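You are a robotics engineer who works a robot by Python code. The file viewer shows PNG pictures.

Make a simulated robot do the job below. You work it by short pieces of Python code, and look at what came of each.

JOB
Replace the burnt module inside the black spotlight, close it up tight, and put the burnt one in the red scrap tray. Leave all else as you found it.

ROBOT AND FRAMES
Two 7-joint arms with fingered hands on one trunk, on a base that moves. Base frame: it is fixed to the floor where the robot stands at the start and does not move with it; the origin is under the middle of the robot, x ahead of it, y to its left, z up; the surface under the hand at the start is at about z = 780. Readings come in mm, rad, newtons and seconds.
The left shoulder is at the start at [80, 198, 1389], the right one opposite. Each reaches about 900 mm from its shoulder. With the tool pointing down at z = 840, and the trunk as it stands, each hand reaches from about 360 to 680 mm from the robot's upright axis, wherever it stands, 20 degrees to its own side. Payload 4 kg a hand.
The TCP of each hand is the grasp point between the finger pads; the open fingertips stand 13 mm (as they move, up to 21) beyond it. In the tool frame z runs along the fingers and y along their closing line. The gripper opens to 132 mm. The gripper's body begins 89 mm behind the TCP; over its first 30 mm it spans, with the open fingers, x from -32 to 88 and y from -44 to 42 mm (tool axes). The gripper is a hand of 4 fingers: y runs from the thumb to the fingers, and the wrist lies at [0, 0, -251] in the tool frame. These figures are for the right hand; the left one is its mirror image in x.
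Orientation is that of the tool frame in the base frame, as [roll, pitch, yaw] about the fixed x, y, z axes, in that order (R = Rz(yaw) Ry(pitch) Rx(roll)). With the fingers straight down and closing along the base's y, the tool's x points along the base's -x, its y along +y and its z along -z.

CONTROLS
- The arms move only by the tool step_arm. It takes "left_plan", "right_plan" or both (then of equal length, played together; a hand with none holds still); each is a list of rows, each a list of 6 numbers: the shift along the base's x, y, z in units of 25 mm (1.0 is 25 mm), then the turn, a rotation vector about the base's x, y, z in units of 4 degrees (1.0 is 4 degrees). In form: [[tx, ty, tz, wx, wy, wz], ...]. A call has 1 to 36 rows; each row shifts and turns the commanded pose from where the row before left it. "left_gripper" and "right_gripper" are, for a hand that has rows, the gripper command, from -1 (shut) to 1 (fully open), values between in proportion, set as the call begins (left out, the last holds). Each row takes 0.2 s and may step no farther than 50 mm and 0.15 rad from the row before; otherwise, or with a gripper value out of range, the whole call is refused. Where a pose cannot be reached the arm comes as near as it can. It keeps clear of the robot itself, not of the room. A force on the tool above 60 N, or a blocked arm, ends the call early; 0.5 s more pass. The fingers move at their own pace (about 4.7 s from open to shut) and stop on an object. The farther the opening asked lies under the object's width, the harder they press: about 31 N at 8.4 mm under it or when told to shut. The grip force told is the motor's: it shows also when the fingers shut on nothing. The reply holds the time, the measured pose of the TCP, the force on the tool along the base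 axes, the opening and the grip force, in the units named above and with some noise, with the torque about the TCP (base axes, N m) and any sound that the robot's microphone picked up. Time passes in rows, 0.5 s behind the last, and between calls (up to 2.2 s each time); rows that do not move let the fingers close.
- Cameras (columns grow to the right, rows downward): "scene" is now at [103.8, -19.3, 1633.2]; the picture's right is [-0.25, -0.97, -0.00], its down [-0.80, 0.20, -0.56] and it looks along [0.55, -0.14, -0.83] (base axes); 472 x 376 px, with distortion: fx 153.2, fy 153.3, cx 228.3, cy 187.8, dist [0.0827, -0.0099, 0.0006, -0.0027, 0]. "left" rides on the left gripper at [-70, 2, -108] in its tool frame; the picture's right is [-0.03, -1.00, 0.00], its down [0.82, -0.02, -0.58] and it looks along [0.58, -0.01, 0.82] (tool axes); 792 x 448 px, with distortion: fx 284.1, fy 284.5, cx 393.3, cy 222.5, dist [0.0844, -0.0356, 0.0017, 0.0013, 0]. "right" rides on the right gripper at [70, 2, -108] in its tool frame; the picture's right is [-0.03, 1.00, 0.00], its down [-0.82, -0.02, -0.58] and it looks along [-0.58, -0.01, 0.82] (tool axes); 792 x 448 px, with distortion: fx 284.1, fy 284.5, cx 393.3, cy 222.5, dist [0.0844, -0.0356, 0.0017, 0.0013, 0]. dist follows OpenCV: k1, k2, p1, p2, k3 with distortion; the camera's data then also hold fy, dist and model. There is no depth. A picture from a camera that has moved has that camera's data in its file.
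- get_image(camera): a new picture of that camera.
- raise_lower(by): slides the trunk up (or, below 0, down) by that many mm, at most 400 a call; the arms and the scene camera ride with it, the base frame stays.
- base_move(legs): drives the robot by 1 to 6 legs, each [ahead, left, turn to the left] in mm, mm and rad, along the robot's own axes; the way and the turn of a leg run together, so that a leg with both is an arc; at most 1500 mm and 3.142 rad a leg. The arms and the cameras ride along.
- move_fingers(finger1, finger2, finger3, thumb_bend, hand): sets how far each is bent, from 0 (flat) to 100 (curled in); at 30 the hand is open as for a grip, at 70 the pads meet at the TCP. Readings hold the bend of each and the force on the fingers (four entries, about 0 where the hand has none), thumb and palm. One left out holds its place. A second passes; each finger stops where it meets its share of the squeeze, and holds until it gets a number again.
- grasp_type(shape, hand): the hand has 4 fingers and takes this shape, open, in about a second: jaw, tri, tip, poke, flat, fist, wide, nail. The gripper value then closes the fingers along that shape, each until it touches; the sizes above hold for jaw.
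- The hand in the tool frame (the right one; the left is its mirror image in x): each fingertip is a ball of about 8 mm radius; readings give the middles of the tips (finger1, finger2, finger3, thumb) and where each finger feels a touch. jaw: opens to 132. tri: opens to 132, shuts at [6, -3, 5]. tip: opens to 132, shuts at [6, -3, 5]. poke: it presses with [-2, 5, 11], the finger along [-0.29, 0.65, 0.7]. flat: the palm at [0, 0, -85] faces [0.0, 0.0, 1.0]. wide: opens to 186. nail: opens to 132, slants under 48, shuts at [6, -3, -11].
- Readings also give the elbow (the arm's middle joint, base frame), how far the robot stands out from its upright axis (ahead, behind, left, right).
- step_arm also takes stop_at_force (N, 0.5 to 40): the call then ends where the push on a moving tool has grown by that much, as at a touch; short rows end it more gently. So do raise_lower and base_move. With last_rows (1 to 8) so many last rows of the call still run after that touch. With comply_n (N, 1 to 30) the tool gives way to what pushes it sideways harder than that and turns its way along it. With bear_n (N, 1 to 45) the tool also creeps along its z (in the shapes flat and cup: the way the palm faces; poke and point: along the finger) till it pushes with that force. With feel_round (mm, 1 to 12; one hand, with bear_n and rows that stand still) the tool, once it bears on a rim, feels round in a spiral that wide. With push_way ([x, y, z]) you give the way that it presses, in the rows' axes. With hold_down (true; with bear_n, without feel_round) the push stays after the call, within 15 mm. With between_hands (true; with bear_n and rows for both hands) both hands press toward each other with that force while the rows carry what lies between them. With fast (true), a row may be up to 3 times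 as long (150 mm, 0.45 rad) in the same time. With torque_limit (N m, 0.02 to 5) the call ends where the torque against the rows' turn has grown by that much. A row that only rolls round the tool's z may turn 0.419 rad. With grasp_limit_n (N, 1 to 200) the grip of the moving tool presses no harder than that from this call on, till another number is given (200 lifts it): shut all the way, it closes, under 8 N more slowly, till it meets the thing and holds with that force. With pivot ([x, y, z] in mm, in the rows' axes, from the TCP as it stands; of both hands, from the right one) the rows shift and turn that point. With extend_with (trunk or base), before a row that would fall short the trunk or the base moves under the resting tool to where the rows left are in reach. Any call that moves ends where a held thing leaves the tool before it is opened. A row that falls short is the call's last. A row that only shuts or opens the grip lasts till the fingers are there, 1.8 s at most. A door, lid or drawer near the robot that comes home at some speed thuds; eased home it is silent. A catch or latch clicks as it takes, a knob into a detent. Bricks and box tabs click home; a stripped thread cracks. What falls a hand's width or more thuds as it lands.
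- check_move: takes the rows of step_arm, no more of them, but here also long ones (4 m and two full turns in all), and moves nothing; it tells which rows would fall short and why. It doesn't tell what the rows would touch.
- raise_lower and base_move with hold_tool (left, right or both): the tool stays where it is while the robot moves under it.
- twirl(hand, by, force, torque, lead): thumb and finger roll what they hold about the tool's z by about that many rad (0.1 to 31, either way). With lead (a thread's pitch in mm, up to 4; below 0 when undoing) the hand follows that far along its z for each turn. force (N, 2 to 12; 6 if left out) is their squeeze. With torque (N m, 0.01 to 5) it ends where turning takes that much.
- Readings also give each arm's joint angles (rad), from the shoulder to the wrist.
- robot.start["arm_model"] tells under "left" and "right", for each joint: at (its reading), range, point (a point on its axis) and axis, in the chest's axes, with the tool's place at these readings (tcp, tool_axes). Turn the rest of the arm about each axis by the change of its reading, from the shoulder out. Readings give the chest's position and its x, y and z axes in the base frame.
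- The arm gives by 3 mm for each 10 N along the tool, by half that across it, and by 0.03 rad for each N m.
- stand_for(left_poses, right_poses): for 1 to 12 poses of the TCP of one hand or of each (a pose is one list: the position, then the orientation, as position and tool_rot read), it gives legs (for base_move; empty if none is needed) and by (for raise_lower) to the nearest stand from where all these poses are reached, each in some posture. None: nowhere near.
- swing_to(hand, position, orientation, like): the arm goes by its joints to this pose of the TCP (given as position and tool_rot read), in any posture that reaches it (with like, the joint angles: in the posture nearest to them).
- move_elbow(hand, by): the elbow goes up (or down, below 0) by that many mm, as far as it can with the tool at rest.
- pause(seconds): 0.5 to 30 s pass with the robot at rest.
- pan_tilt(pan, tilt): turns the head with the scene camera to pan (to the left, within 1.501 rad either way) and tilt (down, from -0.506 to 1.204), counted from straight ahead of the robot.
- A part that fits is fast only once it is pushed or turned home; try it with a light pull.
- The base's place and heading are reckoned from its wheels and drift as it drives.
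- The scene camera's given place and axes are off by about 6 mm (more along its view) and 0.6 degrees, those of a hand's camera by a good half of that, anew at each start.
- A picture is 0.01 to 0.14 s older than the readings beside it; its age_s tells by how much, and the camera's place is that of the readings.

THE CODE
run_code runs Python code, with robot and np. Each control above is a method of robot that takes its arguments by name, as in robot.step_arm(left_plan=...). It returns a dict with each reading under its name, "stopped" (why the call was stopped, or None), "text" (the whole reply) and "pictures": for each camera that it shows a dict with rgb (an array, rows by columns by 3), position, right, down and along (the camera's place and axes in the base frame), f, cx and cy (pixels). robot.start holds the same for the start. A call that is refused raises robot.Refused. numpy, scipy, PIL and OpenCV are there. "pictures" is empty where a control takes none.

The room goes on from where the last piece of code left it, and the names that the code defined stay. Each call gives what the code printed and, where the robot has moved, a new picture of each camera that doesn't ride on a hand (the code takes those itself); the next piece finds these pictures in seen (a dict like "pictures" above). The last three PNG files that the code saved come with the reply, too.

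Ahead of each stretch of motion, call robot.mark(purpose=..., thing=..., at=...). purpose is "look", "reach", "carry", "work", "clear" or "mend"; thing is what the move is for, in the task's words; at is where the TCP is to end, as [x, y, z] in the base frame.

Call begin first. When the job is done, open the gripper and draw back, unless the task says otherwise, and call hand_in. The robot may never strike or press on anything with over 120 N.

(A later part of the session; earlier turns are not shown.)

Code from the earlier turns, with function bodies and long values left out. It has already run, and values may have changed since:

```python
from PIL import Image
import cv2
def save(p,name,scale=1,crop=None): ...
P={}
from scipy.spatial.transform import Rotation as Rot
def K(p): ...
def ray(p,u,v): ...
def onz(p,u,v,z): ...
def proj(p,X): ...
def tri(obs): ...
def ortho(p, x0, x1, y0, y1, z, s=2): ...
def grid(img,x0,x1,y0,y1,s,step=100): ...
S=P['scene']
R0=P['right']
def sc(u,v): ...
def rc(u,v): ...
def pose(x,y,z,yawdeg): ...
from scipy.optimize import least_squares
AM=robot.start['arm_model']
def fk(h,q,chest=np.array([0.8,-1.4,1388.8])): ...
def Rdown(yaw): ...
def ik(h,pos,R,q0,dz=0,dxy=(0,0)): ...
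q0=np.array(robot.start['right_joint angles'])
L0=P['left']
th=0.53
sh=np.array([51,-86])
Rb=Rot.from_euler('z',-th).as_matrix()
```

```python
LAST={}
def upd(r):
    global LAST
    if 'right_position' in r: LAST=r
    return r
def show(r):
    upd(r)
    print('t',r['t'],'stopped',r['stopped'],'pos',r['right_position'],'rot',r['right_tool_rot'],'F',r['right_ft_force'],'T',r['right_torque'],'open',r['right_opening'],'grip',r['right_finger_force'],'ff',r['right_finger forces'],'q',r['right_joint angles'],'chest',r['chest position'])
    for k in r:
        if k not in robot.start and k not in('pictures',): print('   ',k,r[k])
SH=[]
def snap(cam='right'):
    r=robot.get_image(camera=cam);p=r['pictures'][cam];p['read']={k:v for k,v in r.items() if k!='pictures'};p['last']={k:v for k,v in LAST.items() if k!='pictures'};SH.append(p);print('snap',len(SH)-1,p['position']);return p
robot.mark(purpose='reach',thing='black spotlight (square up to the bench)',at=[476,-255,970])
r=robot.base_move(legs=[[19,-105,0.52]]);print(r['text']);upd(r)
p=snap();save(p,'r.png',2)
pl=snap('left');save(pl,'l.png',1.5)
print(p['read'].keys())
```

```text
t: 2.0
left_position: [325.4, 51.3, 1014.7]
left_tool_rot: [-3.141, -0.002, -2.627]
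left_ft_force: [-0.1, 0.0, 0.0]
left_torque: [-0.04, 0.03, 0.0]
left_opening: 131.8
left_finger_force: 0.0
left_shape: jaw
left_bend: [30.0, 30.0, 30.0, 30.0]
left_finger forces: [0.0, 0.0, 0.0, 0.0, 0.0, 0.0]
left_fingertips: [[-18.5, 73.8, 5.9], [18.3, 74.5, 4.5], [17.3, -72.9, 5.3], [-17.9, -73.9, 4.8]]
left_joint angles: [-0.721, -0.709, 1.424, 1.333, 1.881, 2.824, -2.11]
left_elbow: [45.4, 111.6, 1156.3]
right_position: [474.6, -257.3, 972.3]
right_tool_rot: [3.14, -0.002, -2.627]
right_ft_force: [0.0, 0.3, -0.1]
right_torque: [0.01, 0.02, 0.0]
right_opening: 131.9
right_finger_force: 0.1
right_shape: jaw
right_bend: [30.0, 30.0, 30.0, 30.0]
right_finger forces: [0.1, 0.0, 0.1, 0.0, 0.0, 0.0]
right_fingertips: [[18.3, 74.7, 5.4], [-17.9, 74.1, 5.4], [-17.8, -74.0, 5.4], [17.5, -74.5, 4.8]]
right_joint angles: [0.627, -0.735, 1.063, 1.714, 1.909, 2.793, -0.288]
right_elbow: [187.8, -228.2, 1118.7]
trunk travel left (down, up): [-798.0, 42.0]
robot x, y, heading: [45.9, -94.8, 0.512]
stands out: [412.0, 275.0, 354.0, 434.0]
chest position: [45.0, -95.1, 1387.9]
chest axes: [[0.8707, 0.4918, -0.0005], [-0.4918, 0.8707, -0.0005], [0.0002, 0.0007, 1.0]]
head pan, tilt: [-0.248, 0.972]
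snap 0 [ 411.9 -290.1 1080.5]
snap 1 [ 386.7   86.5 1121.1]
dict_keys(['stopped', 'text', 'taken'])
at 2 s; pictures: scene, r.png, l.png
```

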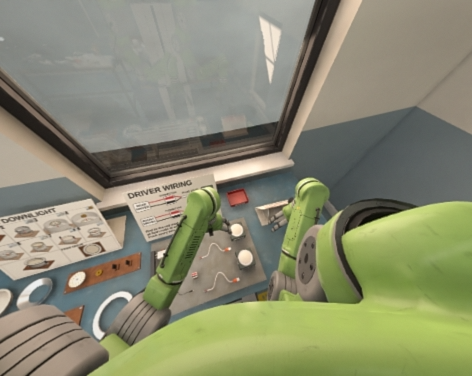

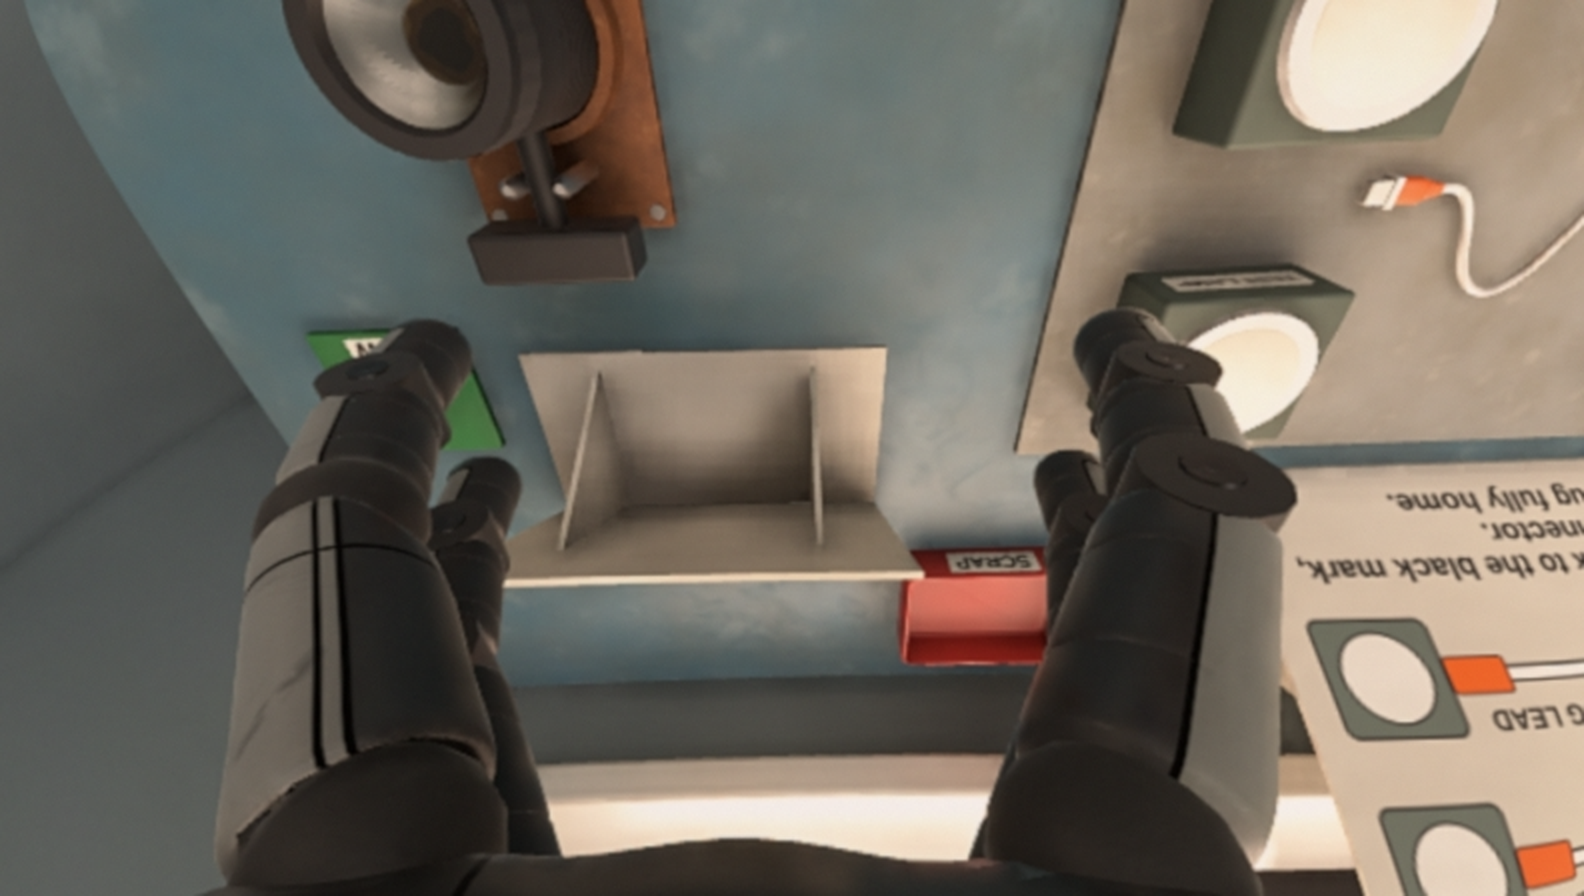

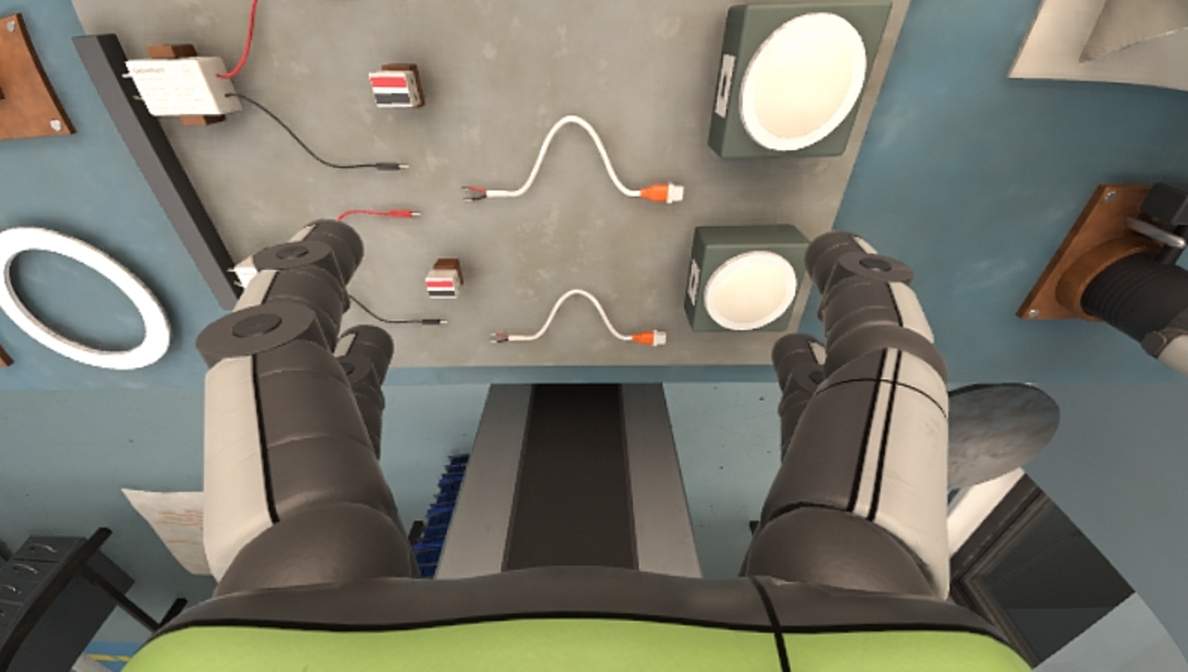

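```python
A=SH[0]
def h(p,u,v,s=2): return (p,(u+.5)/s-.5,(v+.5)/s-.5)
print('plate screw',tri([h(A,657,212),rc(614,418)]))
print('plate corner',tri([h(A,676,226),rc(650,422)]))
print('screen base corner',tri([h(A,520,354),rc(472,660)]))
print('pad corner',tri([h(A,307,332),rc(178,744)]))
print('adapter top corner',tri([h(A,628,231),rc(607,545)]))
for z in (870,880,890,900,910):
    print(z,'R0 ring L/R',onz(*rc(198,620),z),onz(*rc(475,620),z),'near/far',onz(*rc(338,533),z),onz(*rc(335,708),z),' A:',onz(*h(A,440,160),z),onz(*h(A,282,0),z),onz(*h(A,510,90),z))
for z in (890,910,930):
    print('screen top',z,onz(*rc(553,1186),z),onz(*rc(980,1078),z),onz(*h(A,922,575),z),onz(*h(A,510,585),z))
save(A,'r.png',6,(130,0,350,150))
```

```text
plate screw (array([ 504.58, -315.45,  781.01]), [1.0, 1.0])
plate corner (array([ 506.34, -305.  ,  780.98]), [1.2, 1.2])
screen base corner (array([ 619.55, -358.86,  773.42]), [1.0, 1.0])
pad corner (array([ 660.06, -463.2 ,  774.65]), [0.2, 0.2])
adapter top corner (array([ 503.27, -320.58,  828.43]), [1.8, 1.8])
870 R0 ring L/R [ 479.15 -417.44  870.  ] [ 481.15 -355.74  870.  ] near/far [ 452.45 -384.17  870.  ] [ 511.27 -389.41  870.  ]  A: [ 495.65 -374.5   870.  ] [ 473.75 -420.14  870.  ] [ 465.12 -358.73  870.  ]
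880 R0 ring L/R [ 466.91 -414.23  880.  ] [ 468.83 -355.48  880.  ] near/far [ 441.49 -382.56  880.  ] [ 497.5  -387.54  880.  ]  A: [ 491.67 -370.49  880.  ] [ 470.81 -413.97  880.  ] [ 462.6  -355.47  880.  ]
890 R0 ring L/R [ 454.68 -411.02  890.  ] [ 456.5  -355.22  890.  ] near/far [ 430.53 -380.94  890.  ] [ 483.74 -385.67  890.  ]  A: [ 487.69 -366.48  890.  ] [ 467.88 -407.79  890.  ] [ 460.07 -352.21  890.  ]
900 R0 ring L/R [ 442.45 -407.81  900.  ] [ 444.17 -354.96  900.  ] near/far [ 419.57 -379.32  900.  ] [ 469.97 -383.81  900.  ]  A: [ 483.71 -362.47  900.  ] [ 464.94 -401.61  900.  ] [ 457.54 -348.95  900.  ]
910 R0 ring L/R [ 430.21 -404.61  910.  ] [ 431.84 -354.7   910.  ] near/far [ 408.62 -377.7   910.  ] [ 456.2  -381.94  910.  ]  A: [ 479.73 -358.46  910.  ] [ 462.   -395.43  910.  ] [ 455.01 -345.69  910.  ]
screen top 890 [ 707.31 -338.45  890.  ] [ 643.05 -224.23  890.  ] [ 567.83 -134.03  890.  ] [ 666.71 -307.36  890.  ]
screen top 910 [ 656.15 -339.7   910.  ] [ 598.68 -237.55  910.  ] [ 551.46 -150.41  910.  ] [ 639.96 -305.55  910.  ]
screen top 930 [ 604.99 -340.95  930.  ] [ 554.31 -250.87  930.  ] [ 535.09 -166.8   930.  ] [ 613.2  -303.73  930.  ]
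at 2 s; pictures: r.png
```

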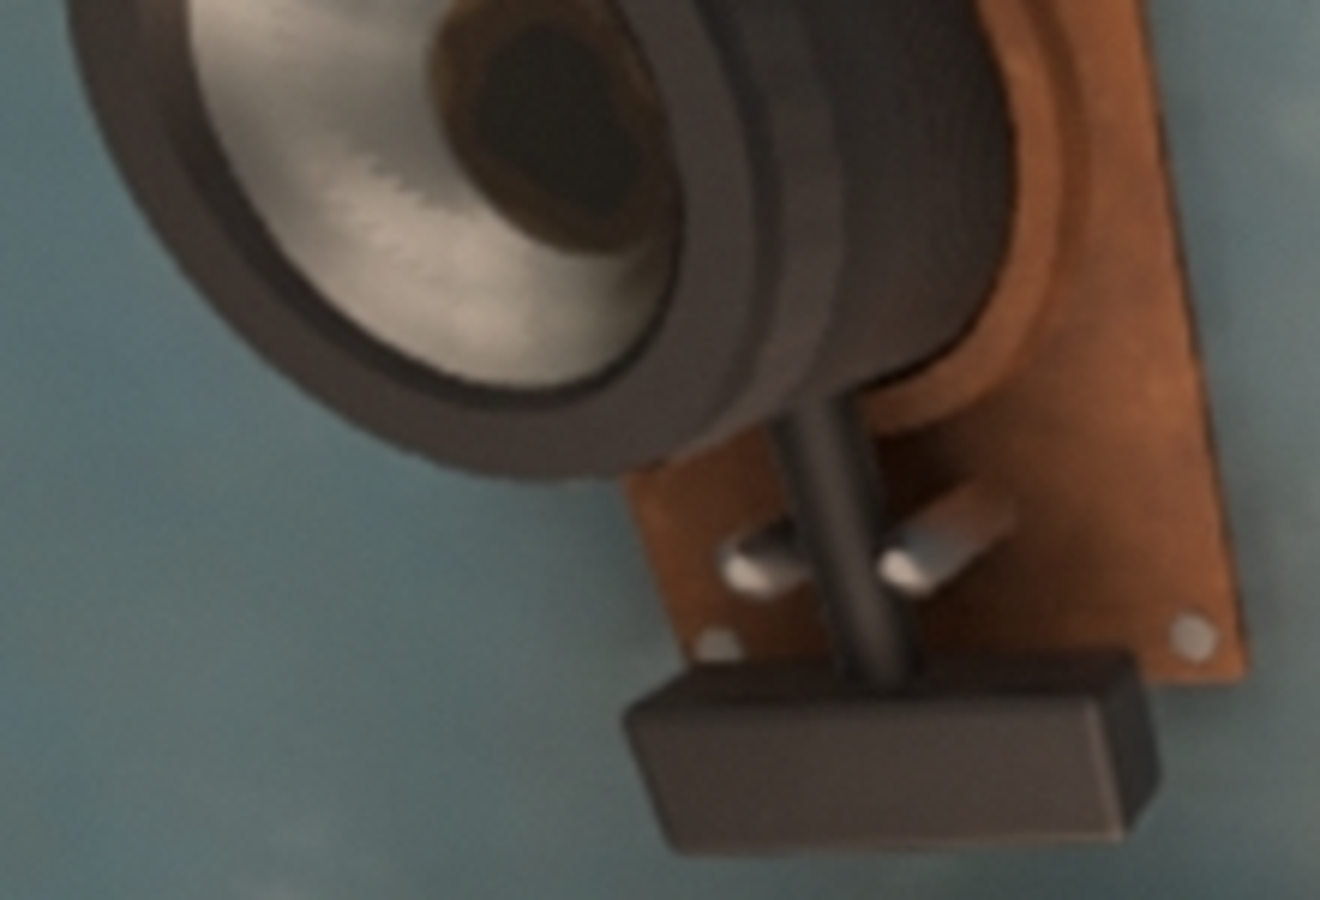

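```python
def curR(): return Rot.from_euler('xyz',LAST['right_tool_rot']).as_matrix()
def curP(): return np.array(LAST['right_position'],float)
def curYaw():
    R=curR(); return np.degrees(np.arctan2(-R[1,0],-R[0,0]))
def gv(op): return float(np.clip(op/66-1,-1,1))
def rows(way,dyaw=0,speed=30,level=True,maxdeg=8.3,nmin=1):
    pts=np.array([curP()]+[np.array(w,float) for w in way])
    s=np.r_[0,np.cumsum(np.linalg.norm(np.diff(pts,axis=0),axis=1))]
    n=int(max(nmin,np.ceil(s[-1]/speed),np.ceil(abs(dyaw)/maxdeg)))
    ss=np.linspace(0,s[-1],n+1)
    Pn=np.stack([np.interp(ss,s,pts[:,i]) for i in range(3)],1)
    out=[list((Pn[i+1]-Pn[i])/25)+[0,0,dyaw/n/4] for i in range(n)]
    return [[float(v) for v in r] for r in out]
robot.mark(purpose='reach',thing='front ring of the black spotlight',at=[468,-385,872])
r=robot.step_arm(right_plan=rows([(470,-355,950)],-90),right_gripper=gv(100));show(r)
p=snap();save(p,'a.png',2)
r=robot.step_arm(right_plan=rows([(468,-385,920)],-88));show(r)
p=snap();save(p,'b.png',2)
print(curYaw())
```

```text
t 5.3 stopped None pos [472.0, -355.6, 949.8] rot [-3.141, -0.006, 2.082] F [-0.4, 0.6, -0.6] T [0.0, 0.04, -0.01] open 97.5 grip 0.0 ff [0.0, 0.1, 0.0, 0.0, 0.0, 0.1] q [0.976, -0.515, 0.801, 1.759, 1.894, 2.813, 0.918] chest [48.2, -96.0, 1390.8]
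    right joints allow a turn about the tool's z of [2.094, -2.967]
snap 2 [ 436.2 -293.1 1059.1]
t 8.0 stopped None pos [465.5, -386.4, 918.7] rot [-3.139, -0.001, 0.549] F [0.2, -0.1, 0.7] T [-0.01, 0.01, 0.0] open 97.5 grip 0.2 ff [0.0, 0.0, 0.1, 0.0, 0.1, 0.0] q [1.07, -0.222, 0.284, 1.983, 1.894, 2.812, 2.36] chest [47.8, -96.3, 1392.5]
    right joints allow a turn about the tool's z of [0.698, -5.934]
snap 3 [ 526.3 -350.5 1028.7]
-148.54461704731781
at 8 s; pictures: scene, a.png, b.png
```

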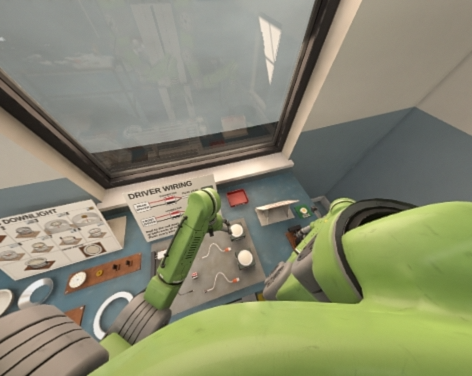

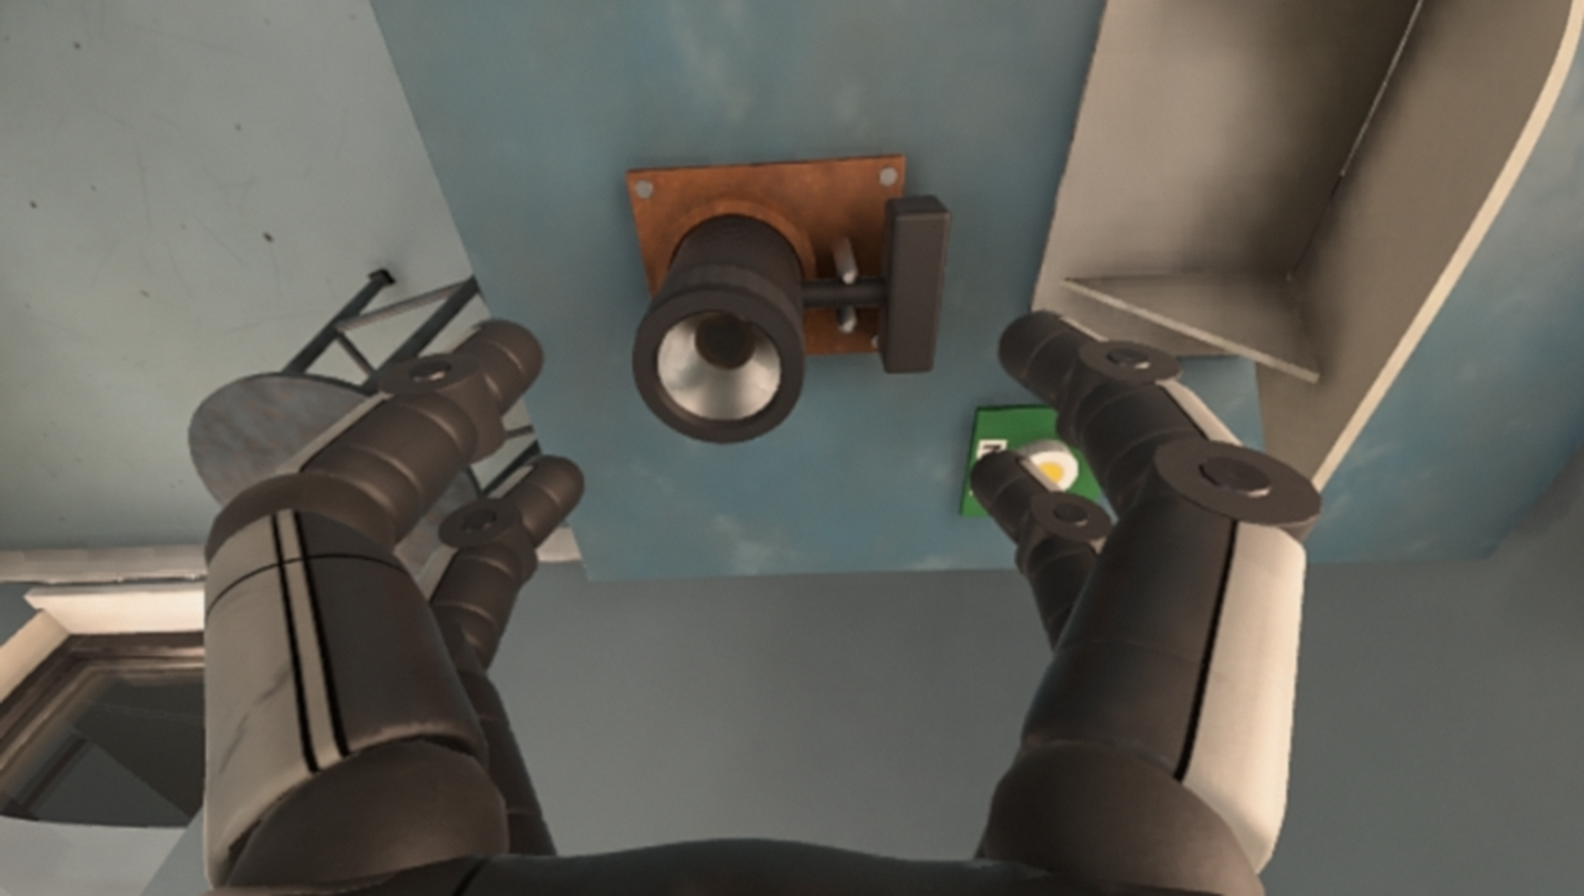

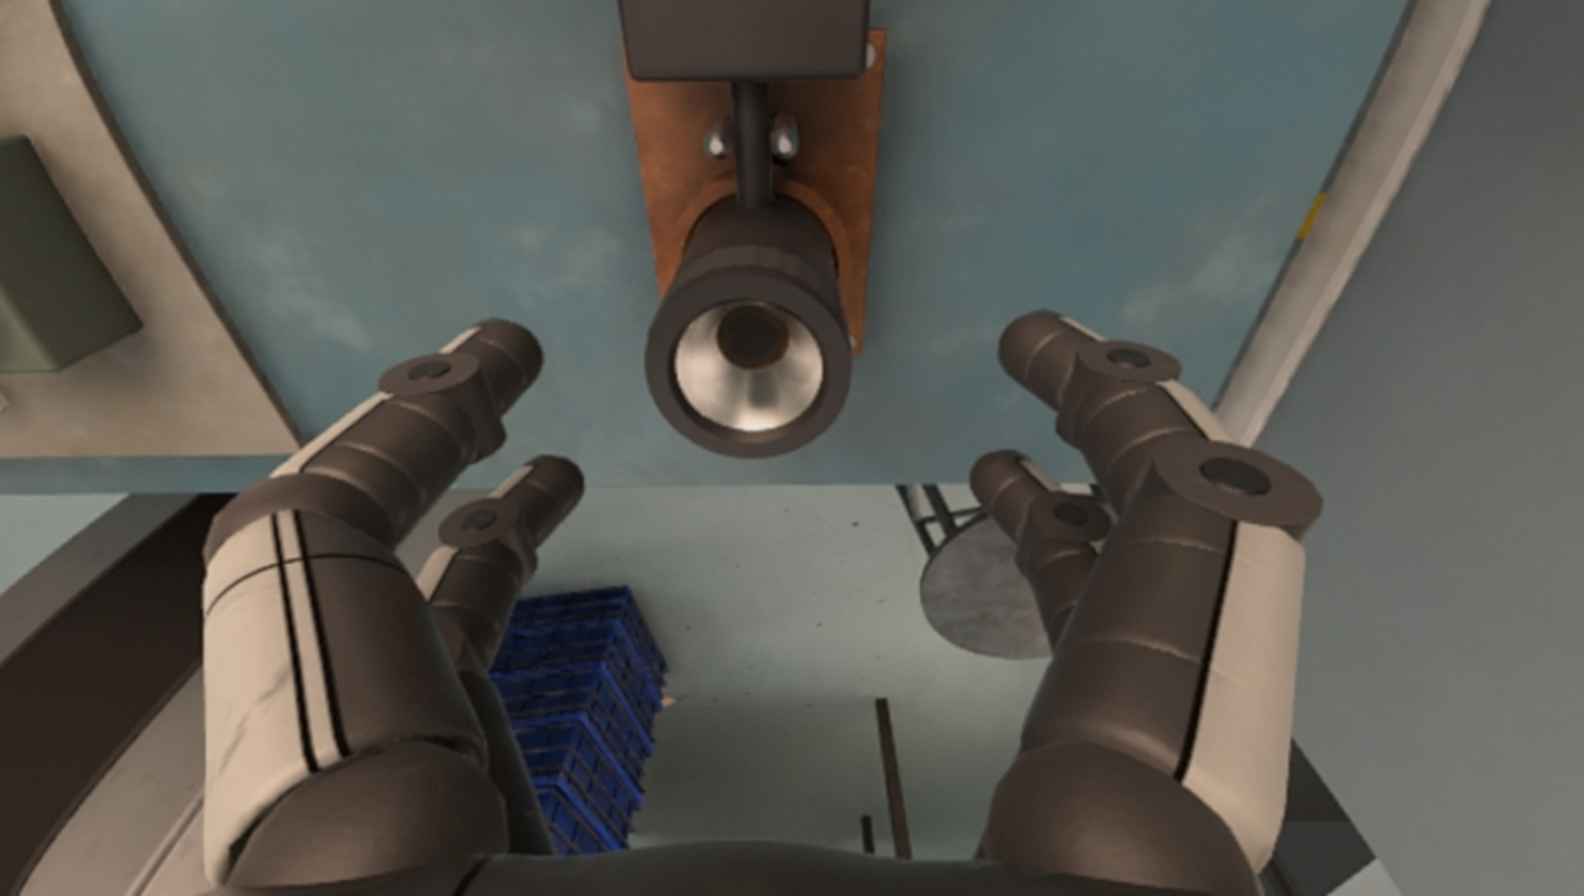

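```python
def crop(p,box,s,name,gamma=1.0,over=None):
    im=p['rgb'][box[1]:box[3],box[0]:box[2]].astype(float)/255
    im=(im**gamma*255).astype(np.uint8)
    im=cv2.resize(im,None,fx=s,fy=s,interpolation=cv2.INTER_CUBIC)
    if over is not None:
        for uv,col in over:
            for u,v in uv:
                cv2.circle(im,(int(round((u-box[0]+.5)*s-.5)),int(round((v-box[1]+.5)*s-.5))),1,col,-1)
    Image.fromarray(im).save(name)
def cc(box,s,u,v): return (box[0]+(u+.5)/s-.5,box[1]+(v+.5)/s-.5)
B2=(300,65,490,235);B3=(295,0,465,240)
crop(SH[2],B2,6,'a.png',0.6);crop(SH[3],B3,6,'b.png',0.6)
crop(R0,(320,190,450,360),8,'c.png',0.55)
```

```text
at 8 s; pictures: a.png, b.png, c.png
```

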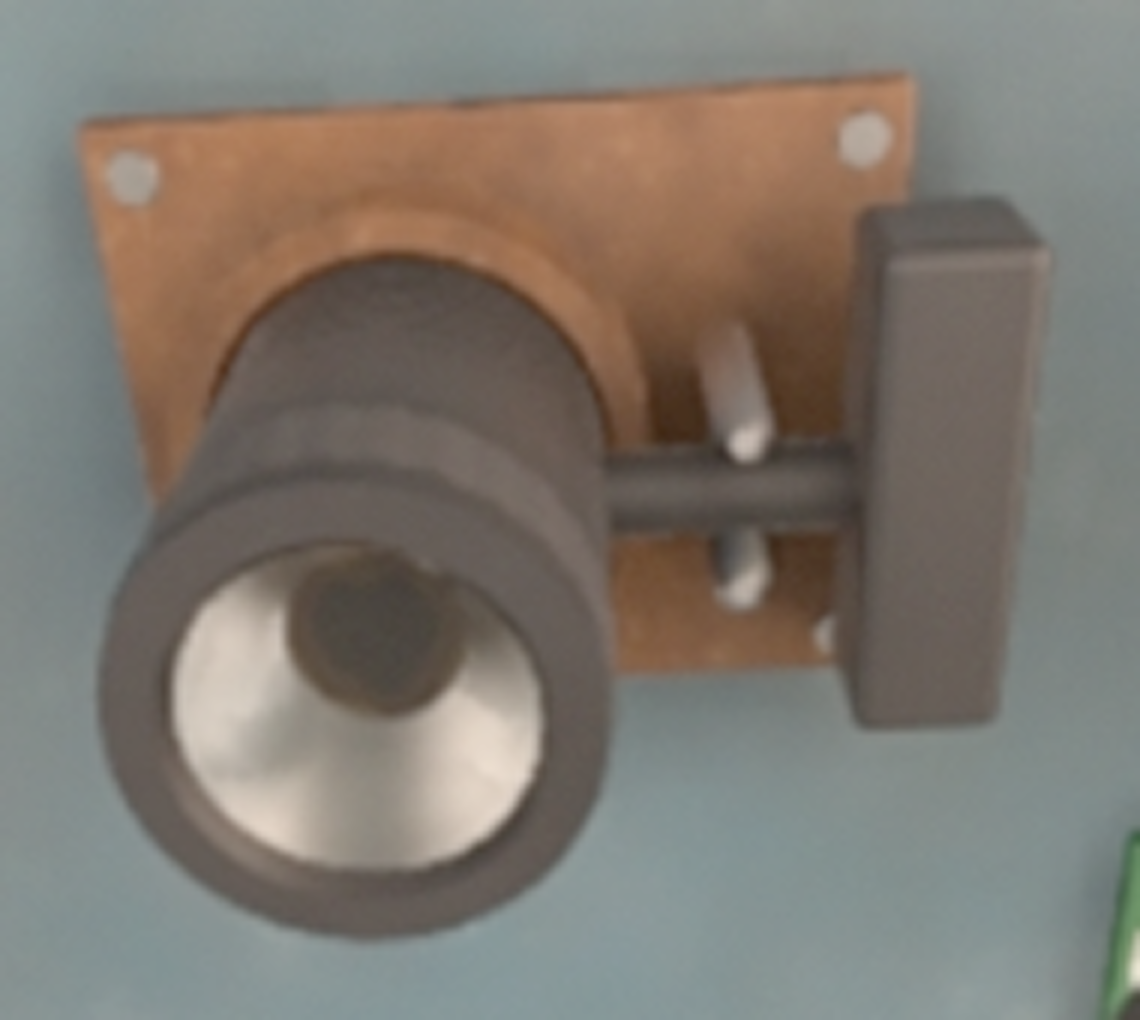

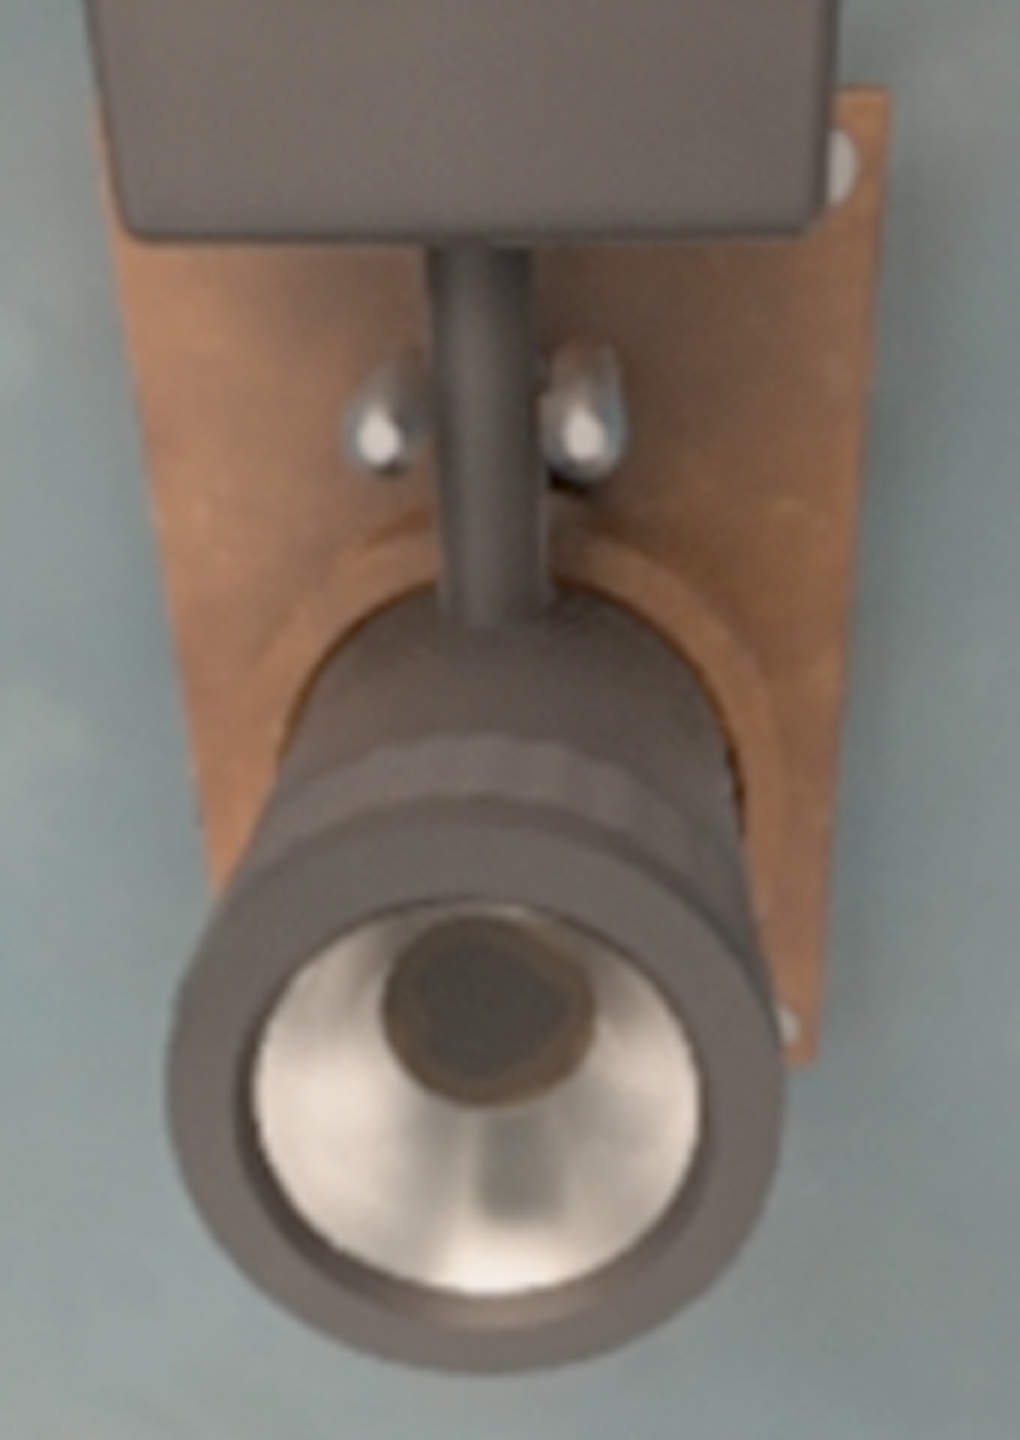

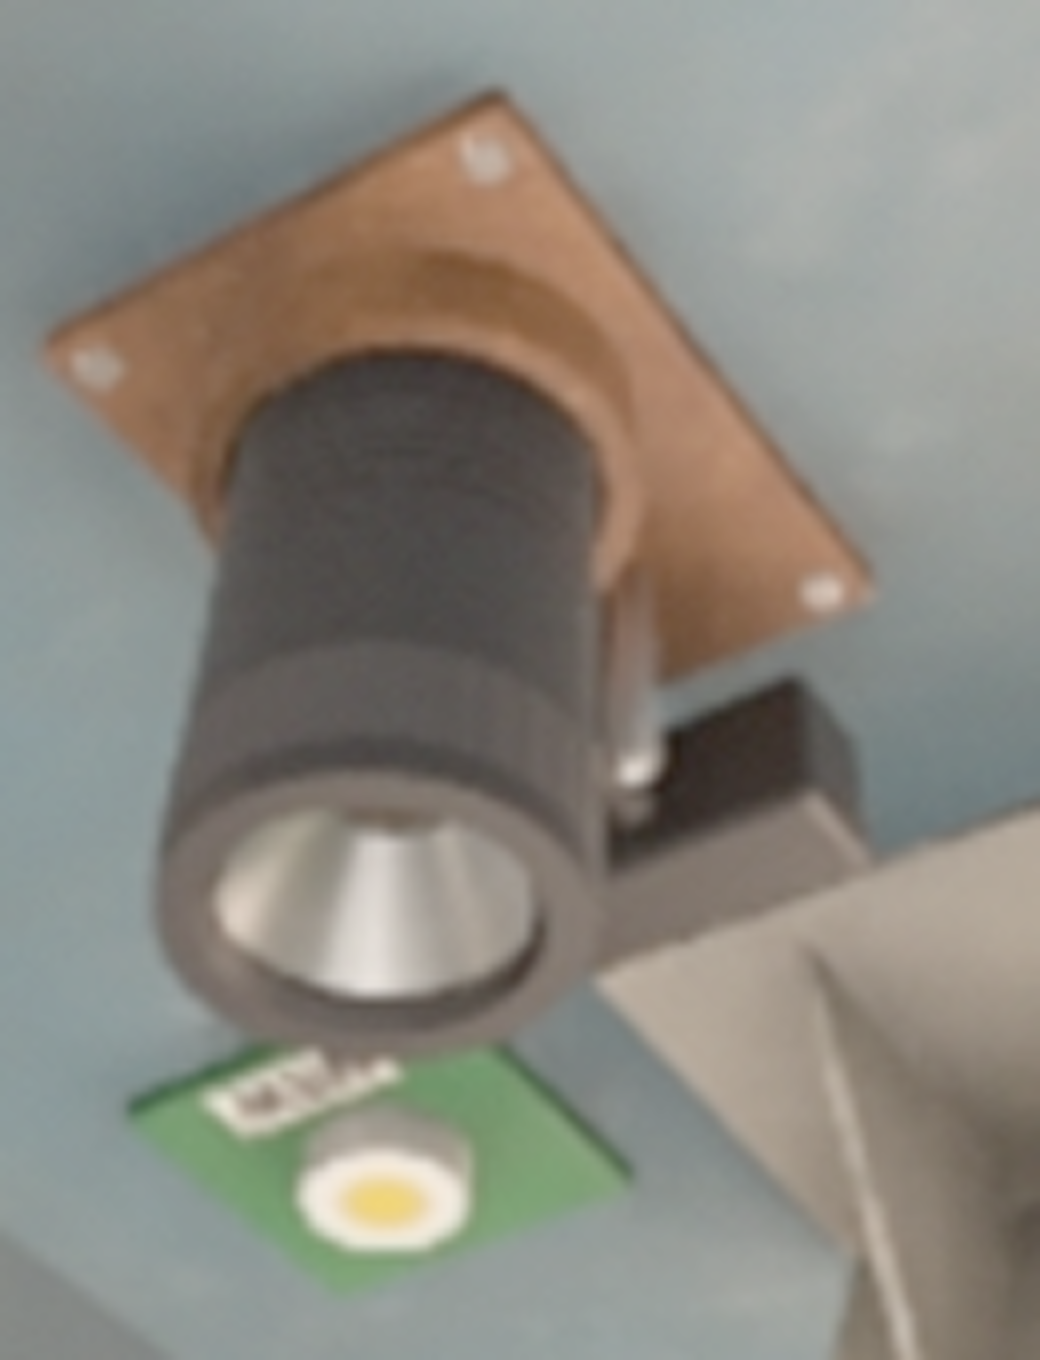

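```python
BR=(320,190,450,360);B0=(130,0,350,150)
SH.append(R0) # index 4
PT={ # name: [(img,u,v)]
'sA':[(4,)+cc(BR,8,484,157),(2,)+cc(B2,6,132,178)],
'sB':[(4,)+cc(BR,8,821,592),(2,)+cc(B2,6,865,139),(0,)+cc(B0,6,1193,637)],
'sC':[(3,)+cc(B3,6,824,167),(0,)+cc(B0,6,716,650),(2,)+cc(B2,6,835,633)],
'sD':[(4,)+cc(BR,8,97,368),(3,)+cc(B3,6,775,1025)],
'cFR':[(3,)+cc(B3,6,815,1062),(4,)+cc(BR,8,38,350)],
'cBL':[(3,)+cc(B3,6,90,97),(2,)+cc(B2,6,915,78),(0,)+cc(B0,6,1250,680),(4,)+cc(BR,8,878,598)],
'pL':[(2,)+cc(B2,6,745,441),(3,)+cc(B3,6,378,440),(0,)+cc(B0,6,900,570)],
'pR':[(2,)+cc(B2,6,738,592),(3,)+cc(B3,6,580,438),(0,)+cc(B0,6,745,575)],
'padBL':[(0,251.5,223.5),(4,)+cc(BR,8,636,1185)],
'modtop':[(4,)+cc(BR,8,384,1200),(2,525.5,235)],
}
from scipy.ndimage import map_coordinates,gaussian_filter
CAL=np.zeros(6)
def cal(p,c=None,e=None):
    c=CAL if c is None else c
    M=np.stack([p['right'],p['down'],p['along']],1).astype(float)
    u,_,vt=np.linalg.svd(M);M=u@vt
    pos=np.array(p['position'],float)+M@c[:3]
    M=M@Rot.from_rotvec(c[3:]/1000).as_matrix()
    if e is not None:
        pos=pos+e[:3];M=Rot.from_rotvec(e[3:]/1000).as_matrix()@M
    q=dict(p);q.update(position=pos,right=M[:,0],down=M[:,1],along=M[:,2]);return q
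def circ(c,r,a): return np.stack([c[0]+r*np.cos(a),c[1]+r*np.sin(a),np.full(len(a),c[2])],1)
def edges(p,c,r,angs,w=4,thr=3):
    img=gaussian_filter(p['rgb'].astype(float),(0.5,0.5,0))
    uv=proj(p,circ(c,r,angs));uv2=proj(p,circ(c,r+.5,angs));out=[]
    for a,b in zip(uv,uv2):
        n=(b-a)/np.linalg.norm(b-a);t=np.arange(-w,w+.01,.1);pts=a+t[:,None]*n
        if pts.min()<1 or pts[:,0].max()>790 or pts[:,1].max()>446: continue
        pr=np.stack([map_coordinates(img[...,k],[pts[:,1],pts[:,0]],order=3,prefilter=False) for k in range(3)],1)
        g=np.linalg.norm(np.gradient(pr,.1,axis=0),axis=1);i=g.argmax()
        if 2<i<len(t)-3 and g[i]>thr: out.append(pts[i])
    return np.array(out)
def rays(p,uv):
    xy=cv2.undistortPointsIter(np.array(uv,float).reshape(-1,1,2),K(p),np.array(p['dist'],float),None,None,(3,50,1e-9))[:,0]
    return xy[:,:1]*p['right']+xy[:,1:]*p['down']+p['along']
def onzs(p,uv,z):
    d=rays(p,uv);return p['position']+d*((z-p['position'][2])/d[:,2:3])
def fitc(X):
    s=least_squares(lambda v:np.hypot(X[:,0]-v[0],X[:,1]-v[1])-v[2],[X[:,0].mean(),X[:,1].mean(),20],loss='soft_l1',f_scale=.2);return s.x
def far(p,c,half=95,n=40):
    a0=np.arctan2(c[1]-p['position'][1],c[0]-p['position'][0]);return a0+np.radians(np.linspace(-half,half,n))
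seed={2:[cc(B2,6,*x) for x in [(98,700),(370,940),(612,700),(170,860),(550,865)]],3:[cc(B3,6,*x) for x in [(165,1090),(485,1375),(785,1090),(260,1295),(700,1290)]],0:[cc(B0,6,*x) for x in [(68,10),(150,230),(330,415),(540,480),(700,450)]],4:[cc(BR,8,*x) for x in [(155,900),(200,1005),(385,1062),(560,1000),(605,900)]]}
CI={'ring':[]}
for i,sd in seed.items():
    v=fitc(onzs(SH[i],sd,880));c=[v[0],v[1],880]
    e=edges(SH[i],c,v[2],far(SH[i],c,90),w=2)
    X=onzs(SH[i],e,880);v=fitc(X);k=np.abs(np.hypot(X[:,0]-v[0],X[:,1]-v[1])-v[2])<.5
    print(i,v,k.sum());CI['ring'].append((i,e[k]))
C0={'ring':[468,-385,880,29]}
def bundle(PT,CI,C0,extra=None,verbose=True):
    ids=sorted({o[0] for v in PT.values() for o in v}|{o[0] for v in CI.values() for o in v})
    pn=list(PT);cn=list(CI)
    x0=np.r_[CAL,np.zeros(6*len(ids)),np.concatenate([tri([(SH[i],u,v) for i,u,v in PT[n]])[0] for n in pn]),np.concatenate([C0[n] for n in cn])]
    def un(x):
        c=x[:6];E=x[6:6+6*len(ids)].reshape(-1,6);k=6+6*len(ids)
        return c,E,x[k:k+3*len(pn)].reshape(-1,3),x[k+3*len(pn):].reshape(-1,4)
    def f(x):
        c,E,X,Cc=un(x);cams={i:cal(SH[i],c,E[j]) for j,i in enumerate(ids)}
        res=[c[:3]/3,c[3:]/6]
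        for j,i in enumerate(ids): res.append(E[j]/(np.array([4,4,.5,1.5,1.5,10]) if i==4 else np.array([.4,.4,.4,1.5,1.5,1.5])))
        for n,Xn in zip(pn,X):
            for i,u,v in PT[n]: res.append((proj(cams[i],Xn)[0]-[u,v])/.5)
        for n,cn_ in zip(cn,Cc):
            for i,e in CI[n]:
                Y=onzs(cams[i],e,cn_[2]);res.append((np.hypot(Y[:,0]-cn_[0],Y[:,1]-cn_[1])-cn_[3])/.3)
        if extra: res.append(extra(c))
        return np.concatenate(res)
    s=least_squares(f,x0,loss='soft_l1');c,E,X,Cc=un(s.x)
    sd=np.sqrt(np.diag(np.linalg.inv(s.jac.T@s.jac)));sc_,_,sX,sC=un(sd)
    if verbose:
        print('cal',c,'+-',sc_,'rms',np.sqrt((s.fun**2).mean()))
        for j,i in enumerate(ids): print('  E',i,E[j])
        for n,a,b in zip(pn,X,sX): print(' ',n,a,b)
        for n,a,b in zip(cn,Cc,sC): print(' ',n,a,b)
    return c,dict(zip(ids,E)),dict(zip(pn,X)),dict(zip(cn,Cc))
c,EE,XX,CC=bundle(PT,CI,C0)
print(LAST['right_fingertips'])
```

```text
2 [ 458.37 -387.76   29.97] 40
3 [ 451.2  -379.88   30.19] 40
0 [ 465.73 -384.88   29.78] 21
4 [ 470.63 -385.61   29.39] 29
cal [ 2.96 -4.02 -2.09 -7.7   1.52  1.29] +- [0.62 2.78 3.71 3.   3.57 4.54] rms 0.43913916315794155
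  E 0 [-0.08 -0.1   0.06 -0.01  0.16  0.35]
  E 2 [ 0.18  0.04 -0.37 -0.12 -0.82 -0.28]
  E 3 [-0.07  0.05  0.06  0.41  0.25 -0.14]
  E 4 [-1.33  0.79  0.27 -0.06  0.01  3.23]
  sA [ 407.05 -366.22  785.47] [0.74 0.71 5.31]
  sB [ 498.8  -311.62  786.52] [0.84 0.59 5.36]
  sC [ 537.44 -377.58  786.93] [0.95 0.84 5.49]
  sD [ 446.23 -431.71  785.96] [0.8  1.06 5.26]
  cFR [ 443.51 -441.18  784.35] [0.84 1.14 5.27]
  cBL [ 501.19 -301.86  785.01] [0.62 0.6  5.32]
  pL [ 495.45 -345.68  830.3 ] [0.55 0.48 5.09]
  pR [ 505.94 -363.58  830.81] [0.64 0.58 5.12]
  padBL [ 678.48 -347.34  784.34] [3.84 1.58 5.91]
  modtop [ 672.08 -399.99  789.93] [3.75 2.09 5.98]
  ring [ 459.21 -379.5   887.41   28.65] [0.45 0.52 4.83 0.28]
[[18.1, 56.6, 5.1], [-17.7, 56.0, 5.0], [-18.6, -56.8, 4.9], [17.9, -57.5, 5.1]]
at 8 s; pictures: none, as the robot has not moved
```

```python
def toolcam(p):
    l=p['last'];R=Rot.from_euler('xyz',l['right_tool_rot']).as_matrix();t=np.array(l['right_position'])
    q=dict(p);q.update(position=R.T@(p['position']-t),right=R.T@p['right'],down=R.T@p['down'],along=R.T@p['along']);return q
for i in (0,2,3):
    q=toolcam(SH[i]);print(q['position'],np.array([q['right'],q['down'],q['along']]).round(4).tolist())
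TC=dict(SH[3]);TC.update(position=np.array([70,2,-108.]),right=np.array([-0.0265,0.9997,0]),down=np.array([-0.8168,-0.0219,-0.5766]),along=np.array([-0.5764,-0.0149,0.817]))
def sil(q,c,r,angs):
    d=np.array(c)-q['position'];L=np.linalg.norm(d);d/=L
    e1=q['right']-d*(q['right']@d);e1/=np.linalg.norm(e1);e2=np.cross(d,e1)
    rr=r/np.sqrt(1-(r/L)**2)
    return proj(q,np.array(c)+rr*(np.cos(angs)[:,None]*e1+np.sin(angs)[:,None]*e2))
q=cal(TC,c)
an=np.radians(np.arange(0,360,6))
ov=[(sil(q,[sx*18,sy*56.75,5],8,an),(255,0,0)) for sx in(1,-1) for sy in (1,-1)]
crop(SH[3],(200,140,330,280),8,'a.png',0.7,ov);crop(SH[3],(460,140,590,280),8,'b.png',0.7,ov)
```

```text
[  70.94    2.48 -108.05] [[-0.0272, 0.9997, 0.0027], [-0.8155, -0.0207, -0.5786], [-0.5782, -0.018, 0.8157]]
[  72.68   -0.71 -108.87] [[-0.0243, 0.9997, 0.0015], [-0.8162, -0.019, -0.5775], [-0.5772, -0.0151, 0.8165]]
[  70.71    0.82 -109.93] [[-0.0273, 0.9995, 0.0007], [-0.8164, -0.0219, -0.577], [-0.5768, -0.0162, 0.8168]]
at 8 s; pictures: a.png, b.png
```

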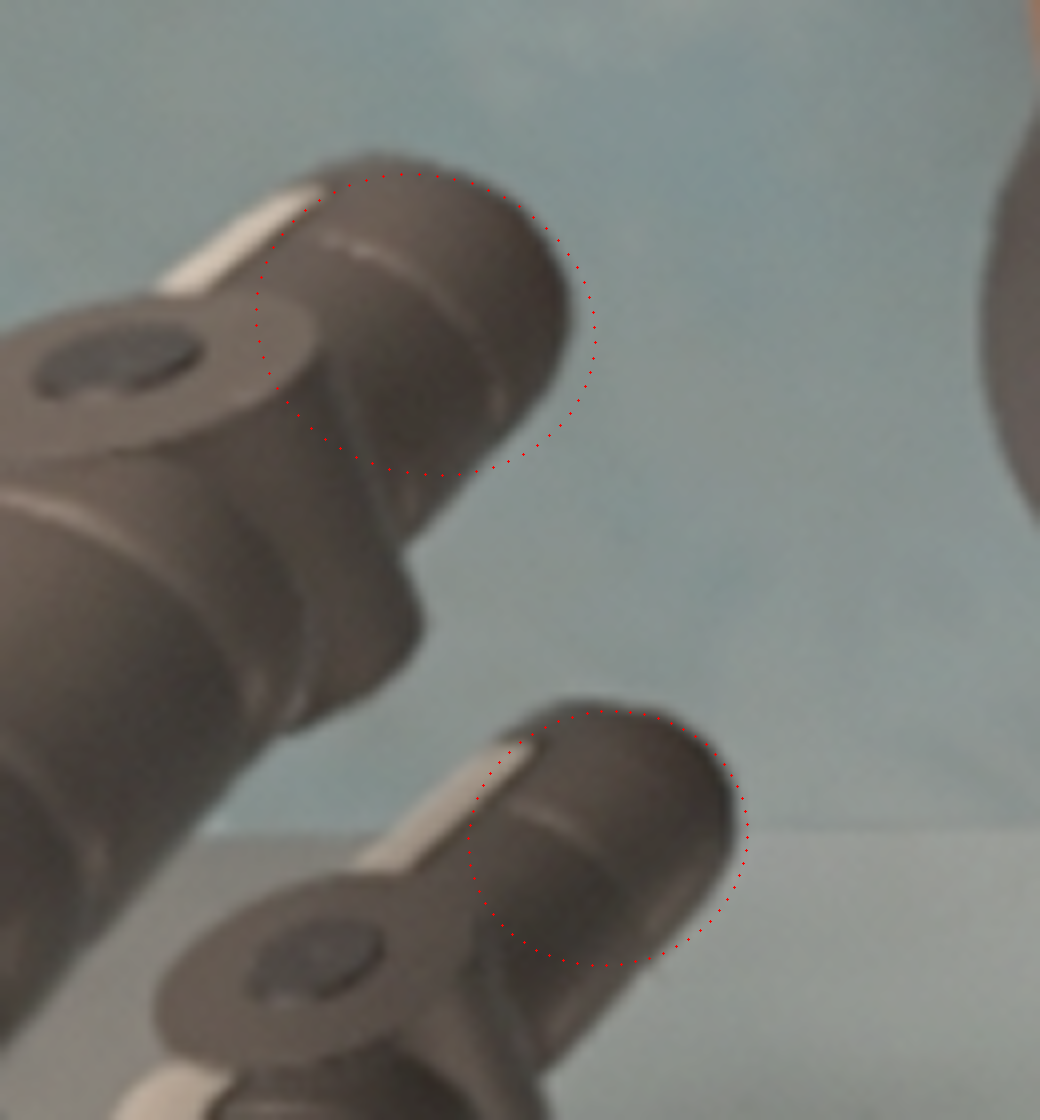

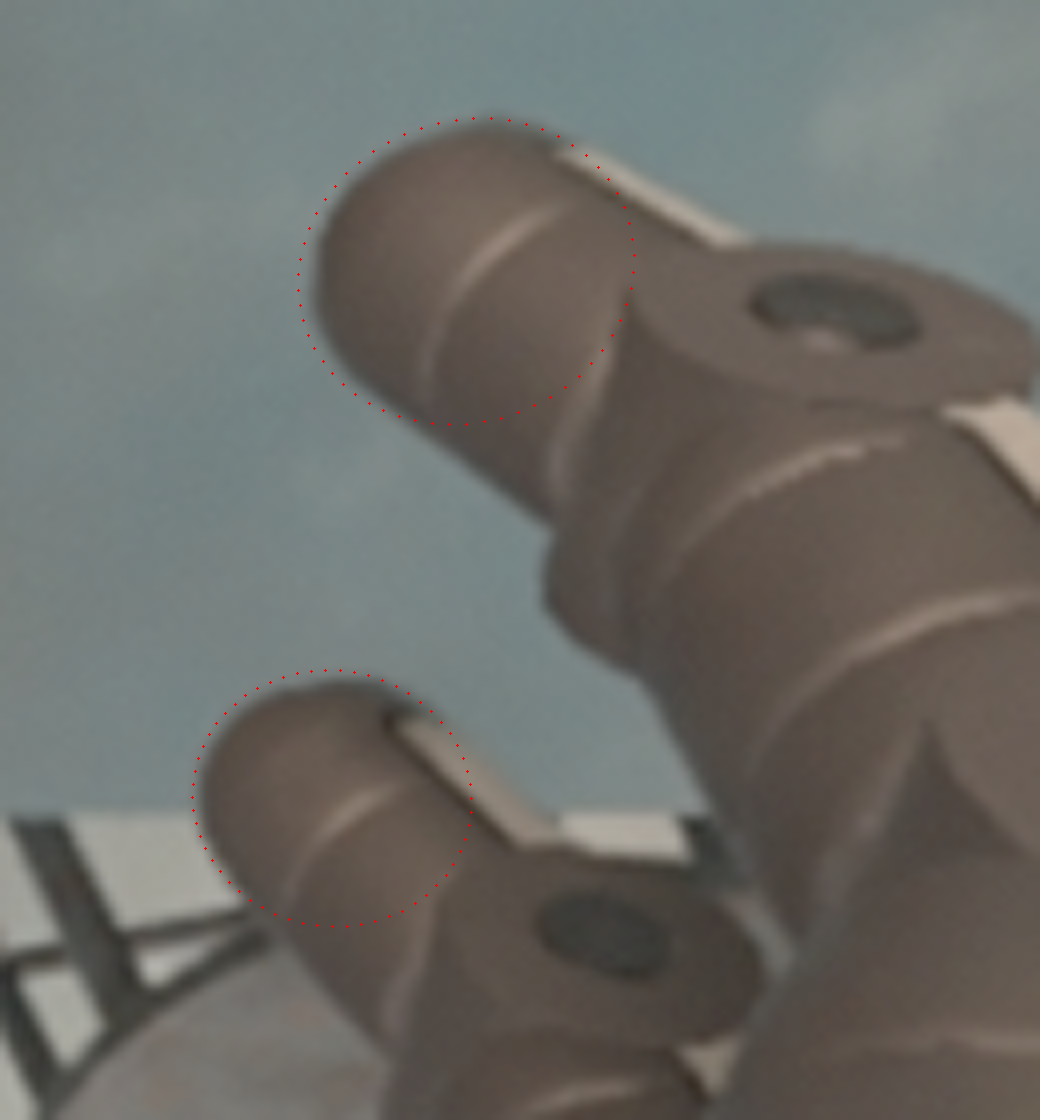

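```python
ps=[robot.get_image(camera='right') for _ in range(10)]
print(ps[0]['text'],ps[0]['taken'],ps[-1]['text'])
pp=np.array([r['pictures']['right']['position'] for r in ps]);print(pp,pp.mean(0),pp.std(0),SH[3]['position'])
print(np.array([r['pictures']['right']['along'] for r in ps])*1000)
```

```text
taken  taken
[[ 526.3 -350.5 1028.7]
 [ 526.3 -350.5 1028.7]
 [ 526.3 -350.5 1028.7]
 [ 526.3 -350.5 1028.7]
 [ 526.3 -350.5 1028.7]
 [ 526.3 -350.5 1028.7]
 [ 526.3 -350.5 1028.7]
 [ 526.3 -350.5 1028.7]
 [ 526.3 -350.5 1028.7]
 [ 526.3 -350.5 1028.7]] [ 526.3 -350.5 1028.7] [0. 0. 0.] [ 526.3 -350.5 1028.7]
[[-500.9 -284.9 -817.3]
 [-500.9 -284.9 -817.3]
 [-500.9 -284.9 -817.3]
 [-500.9 -284.9 -817.3]
 [-500.9 -284.9 -817.3]
 [-500.9 -284.9 -817.3]
 [-500.9 -284.9 -817.3]
 [-500.9 -284.9 -817.3]
 [-500.9 -284.9 -817.3]
 [-500.9 -284.9 -817.3]]
at 8 s; pictures: none, as the robot has not moved
```

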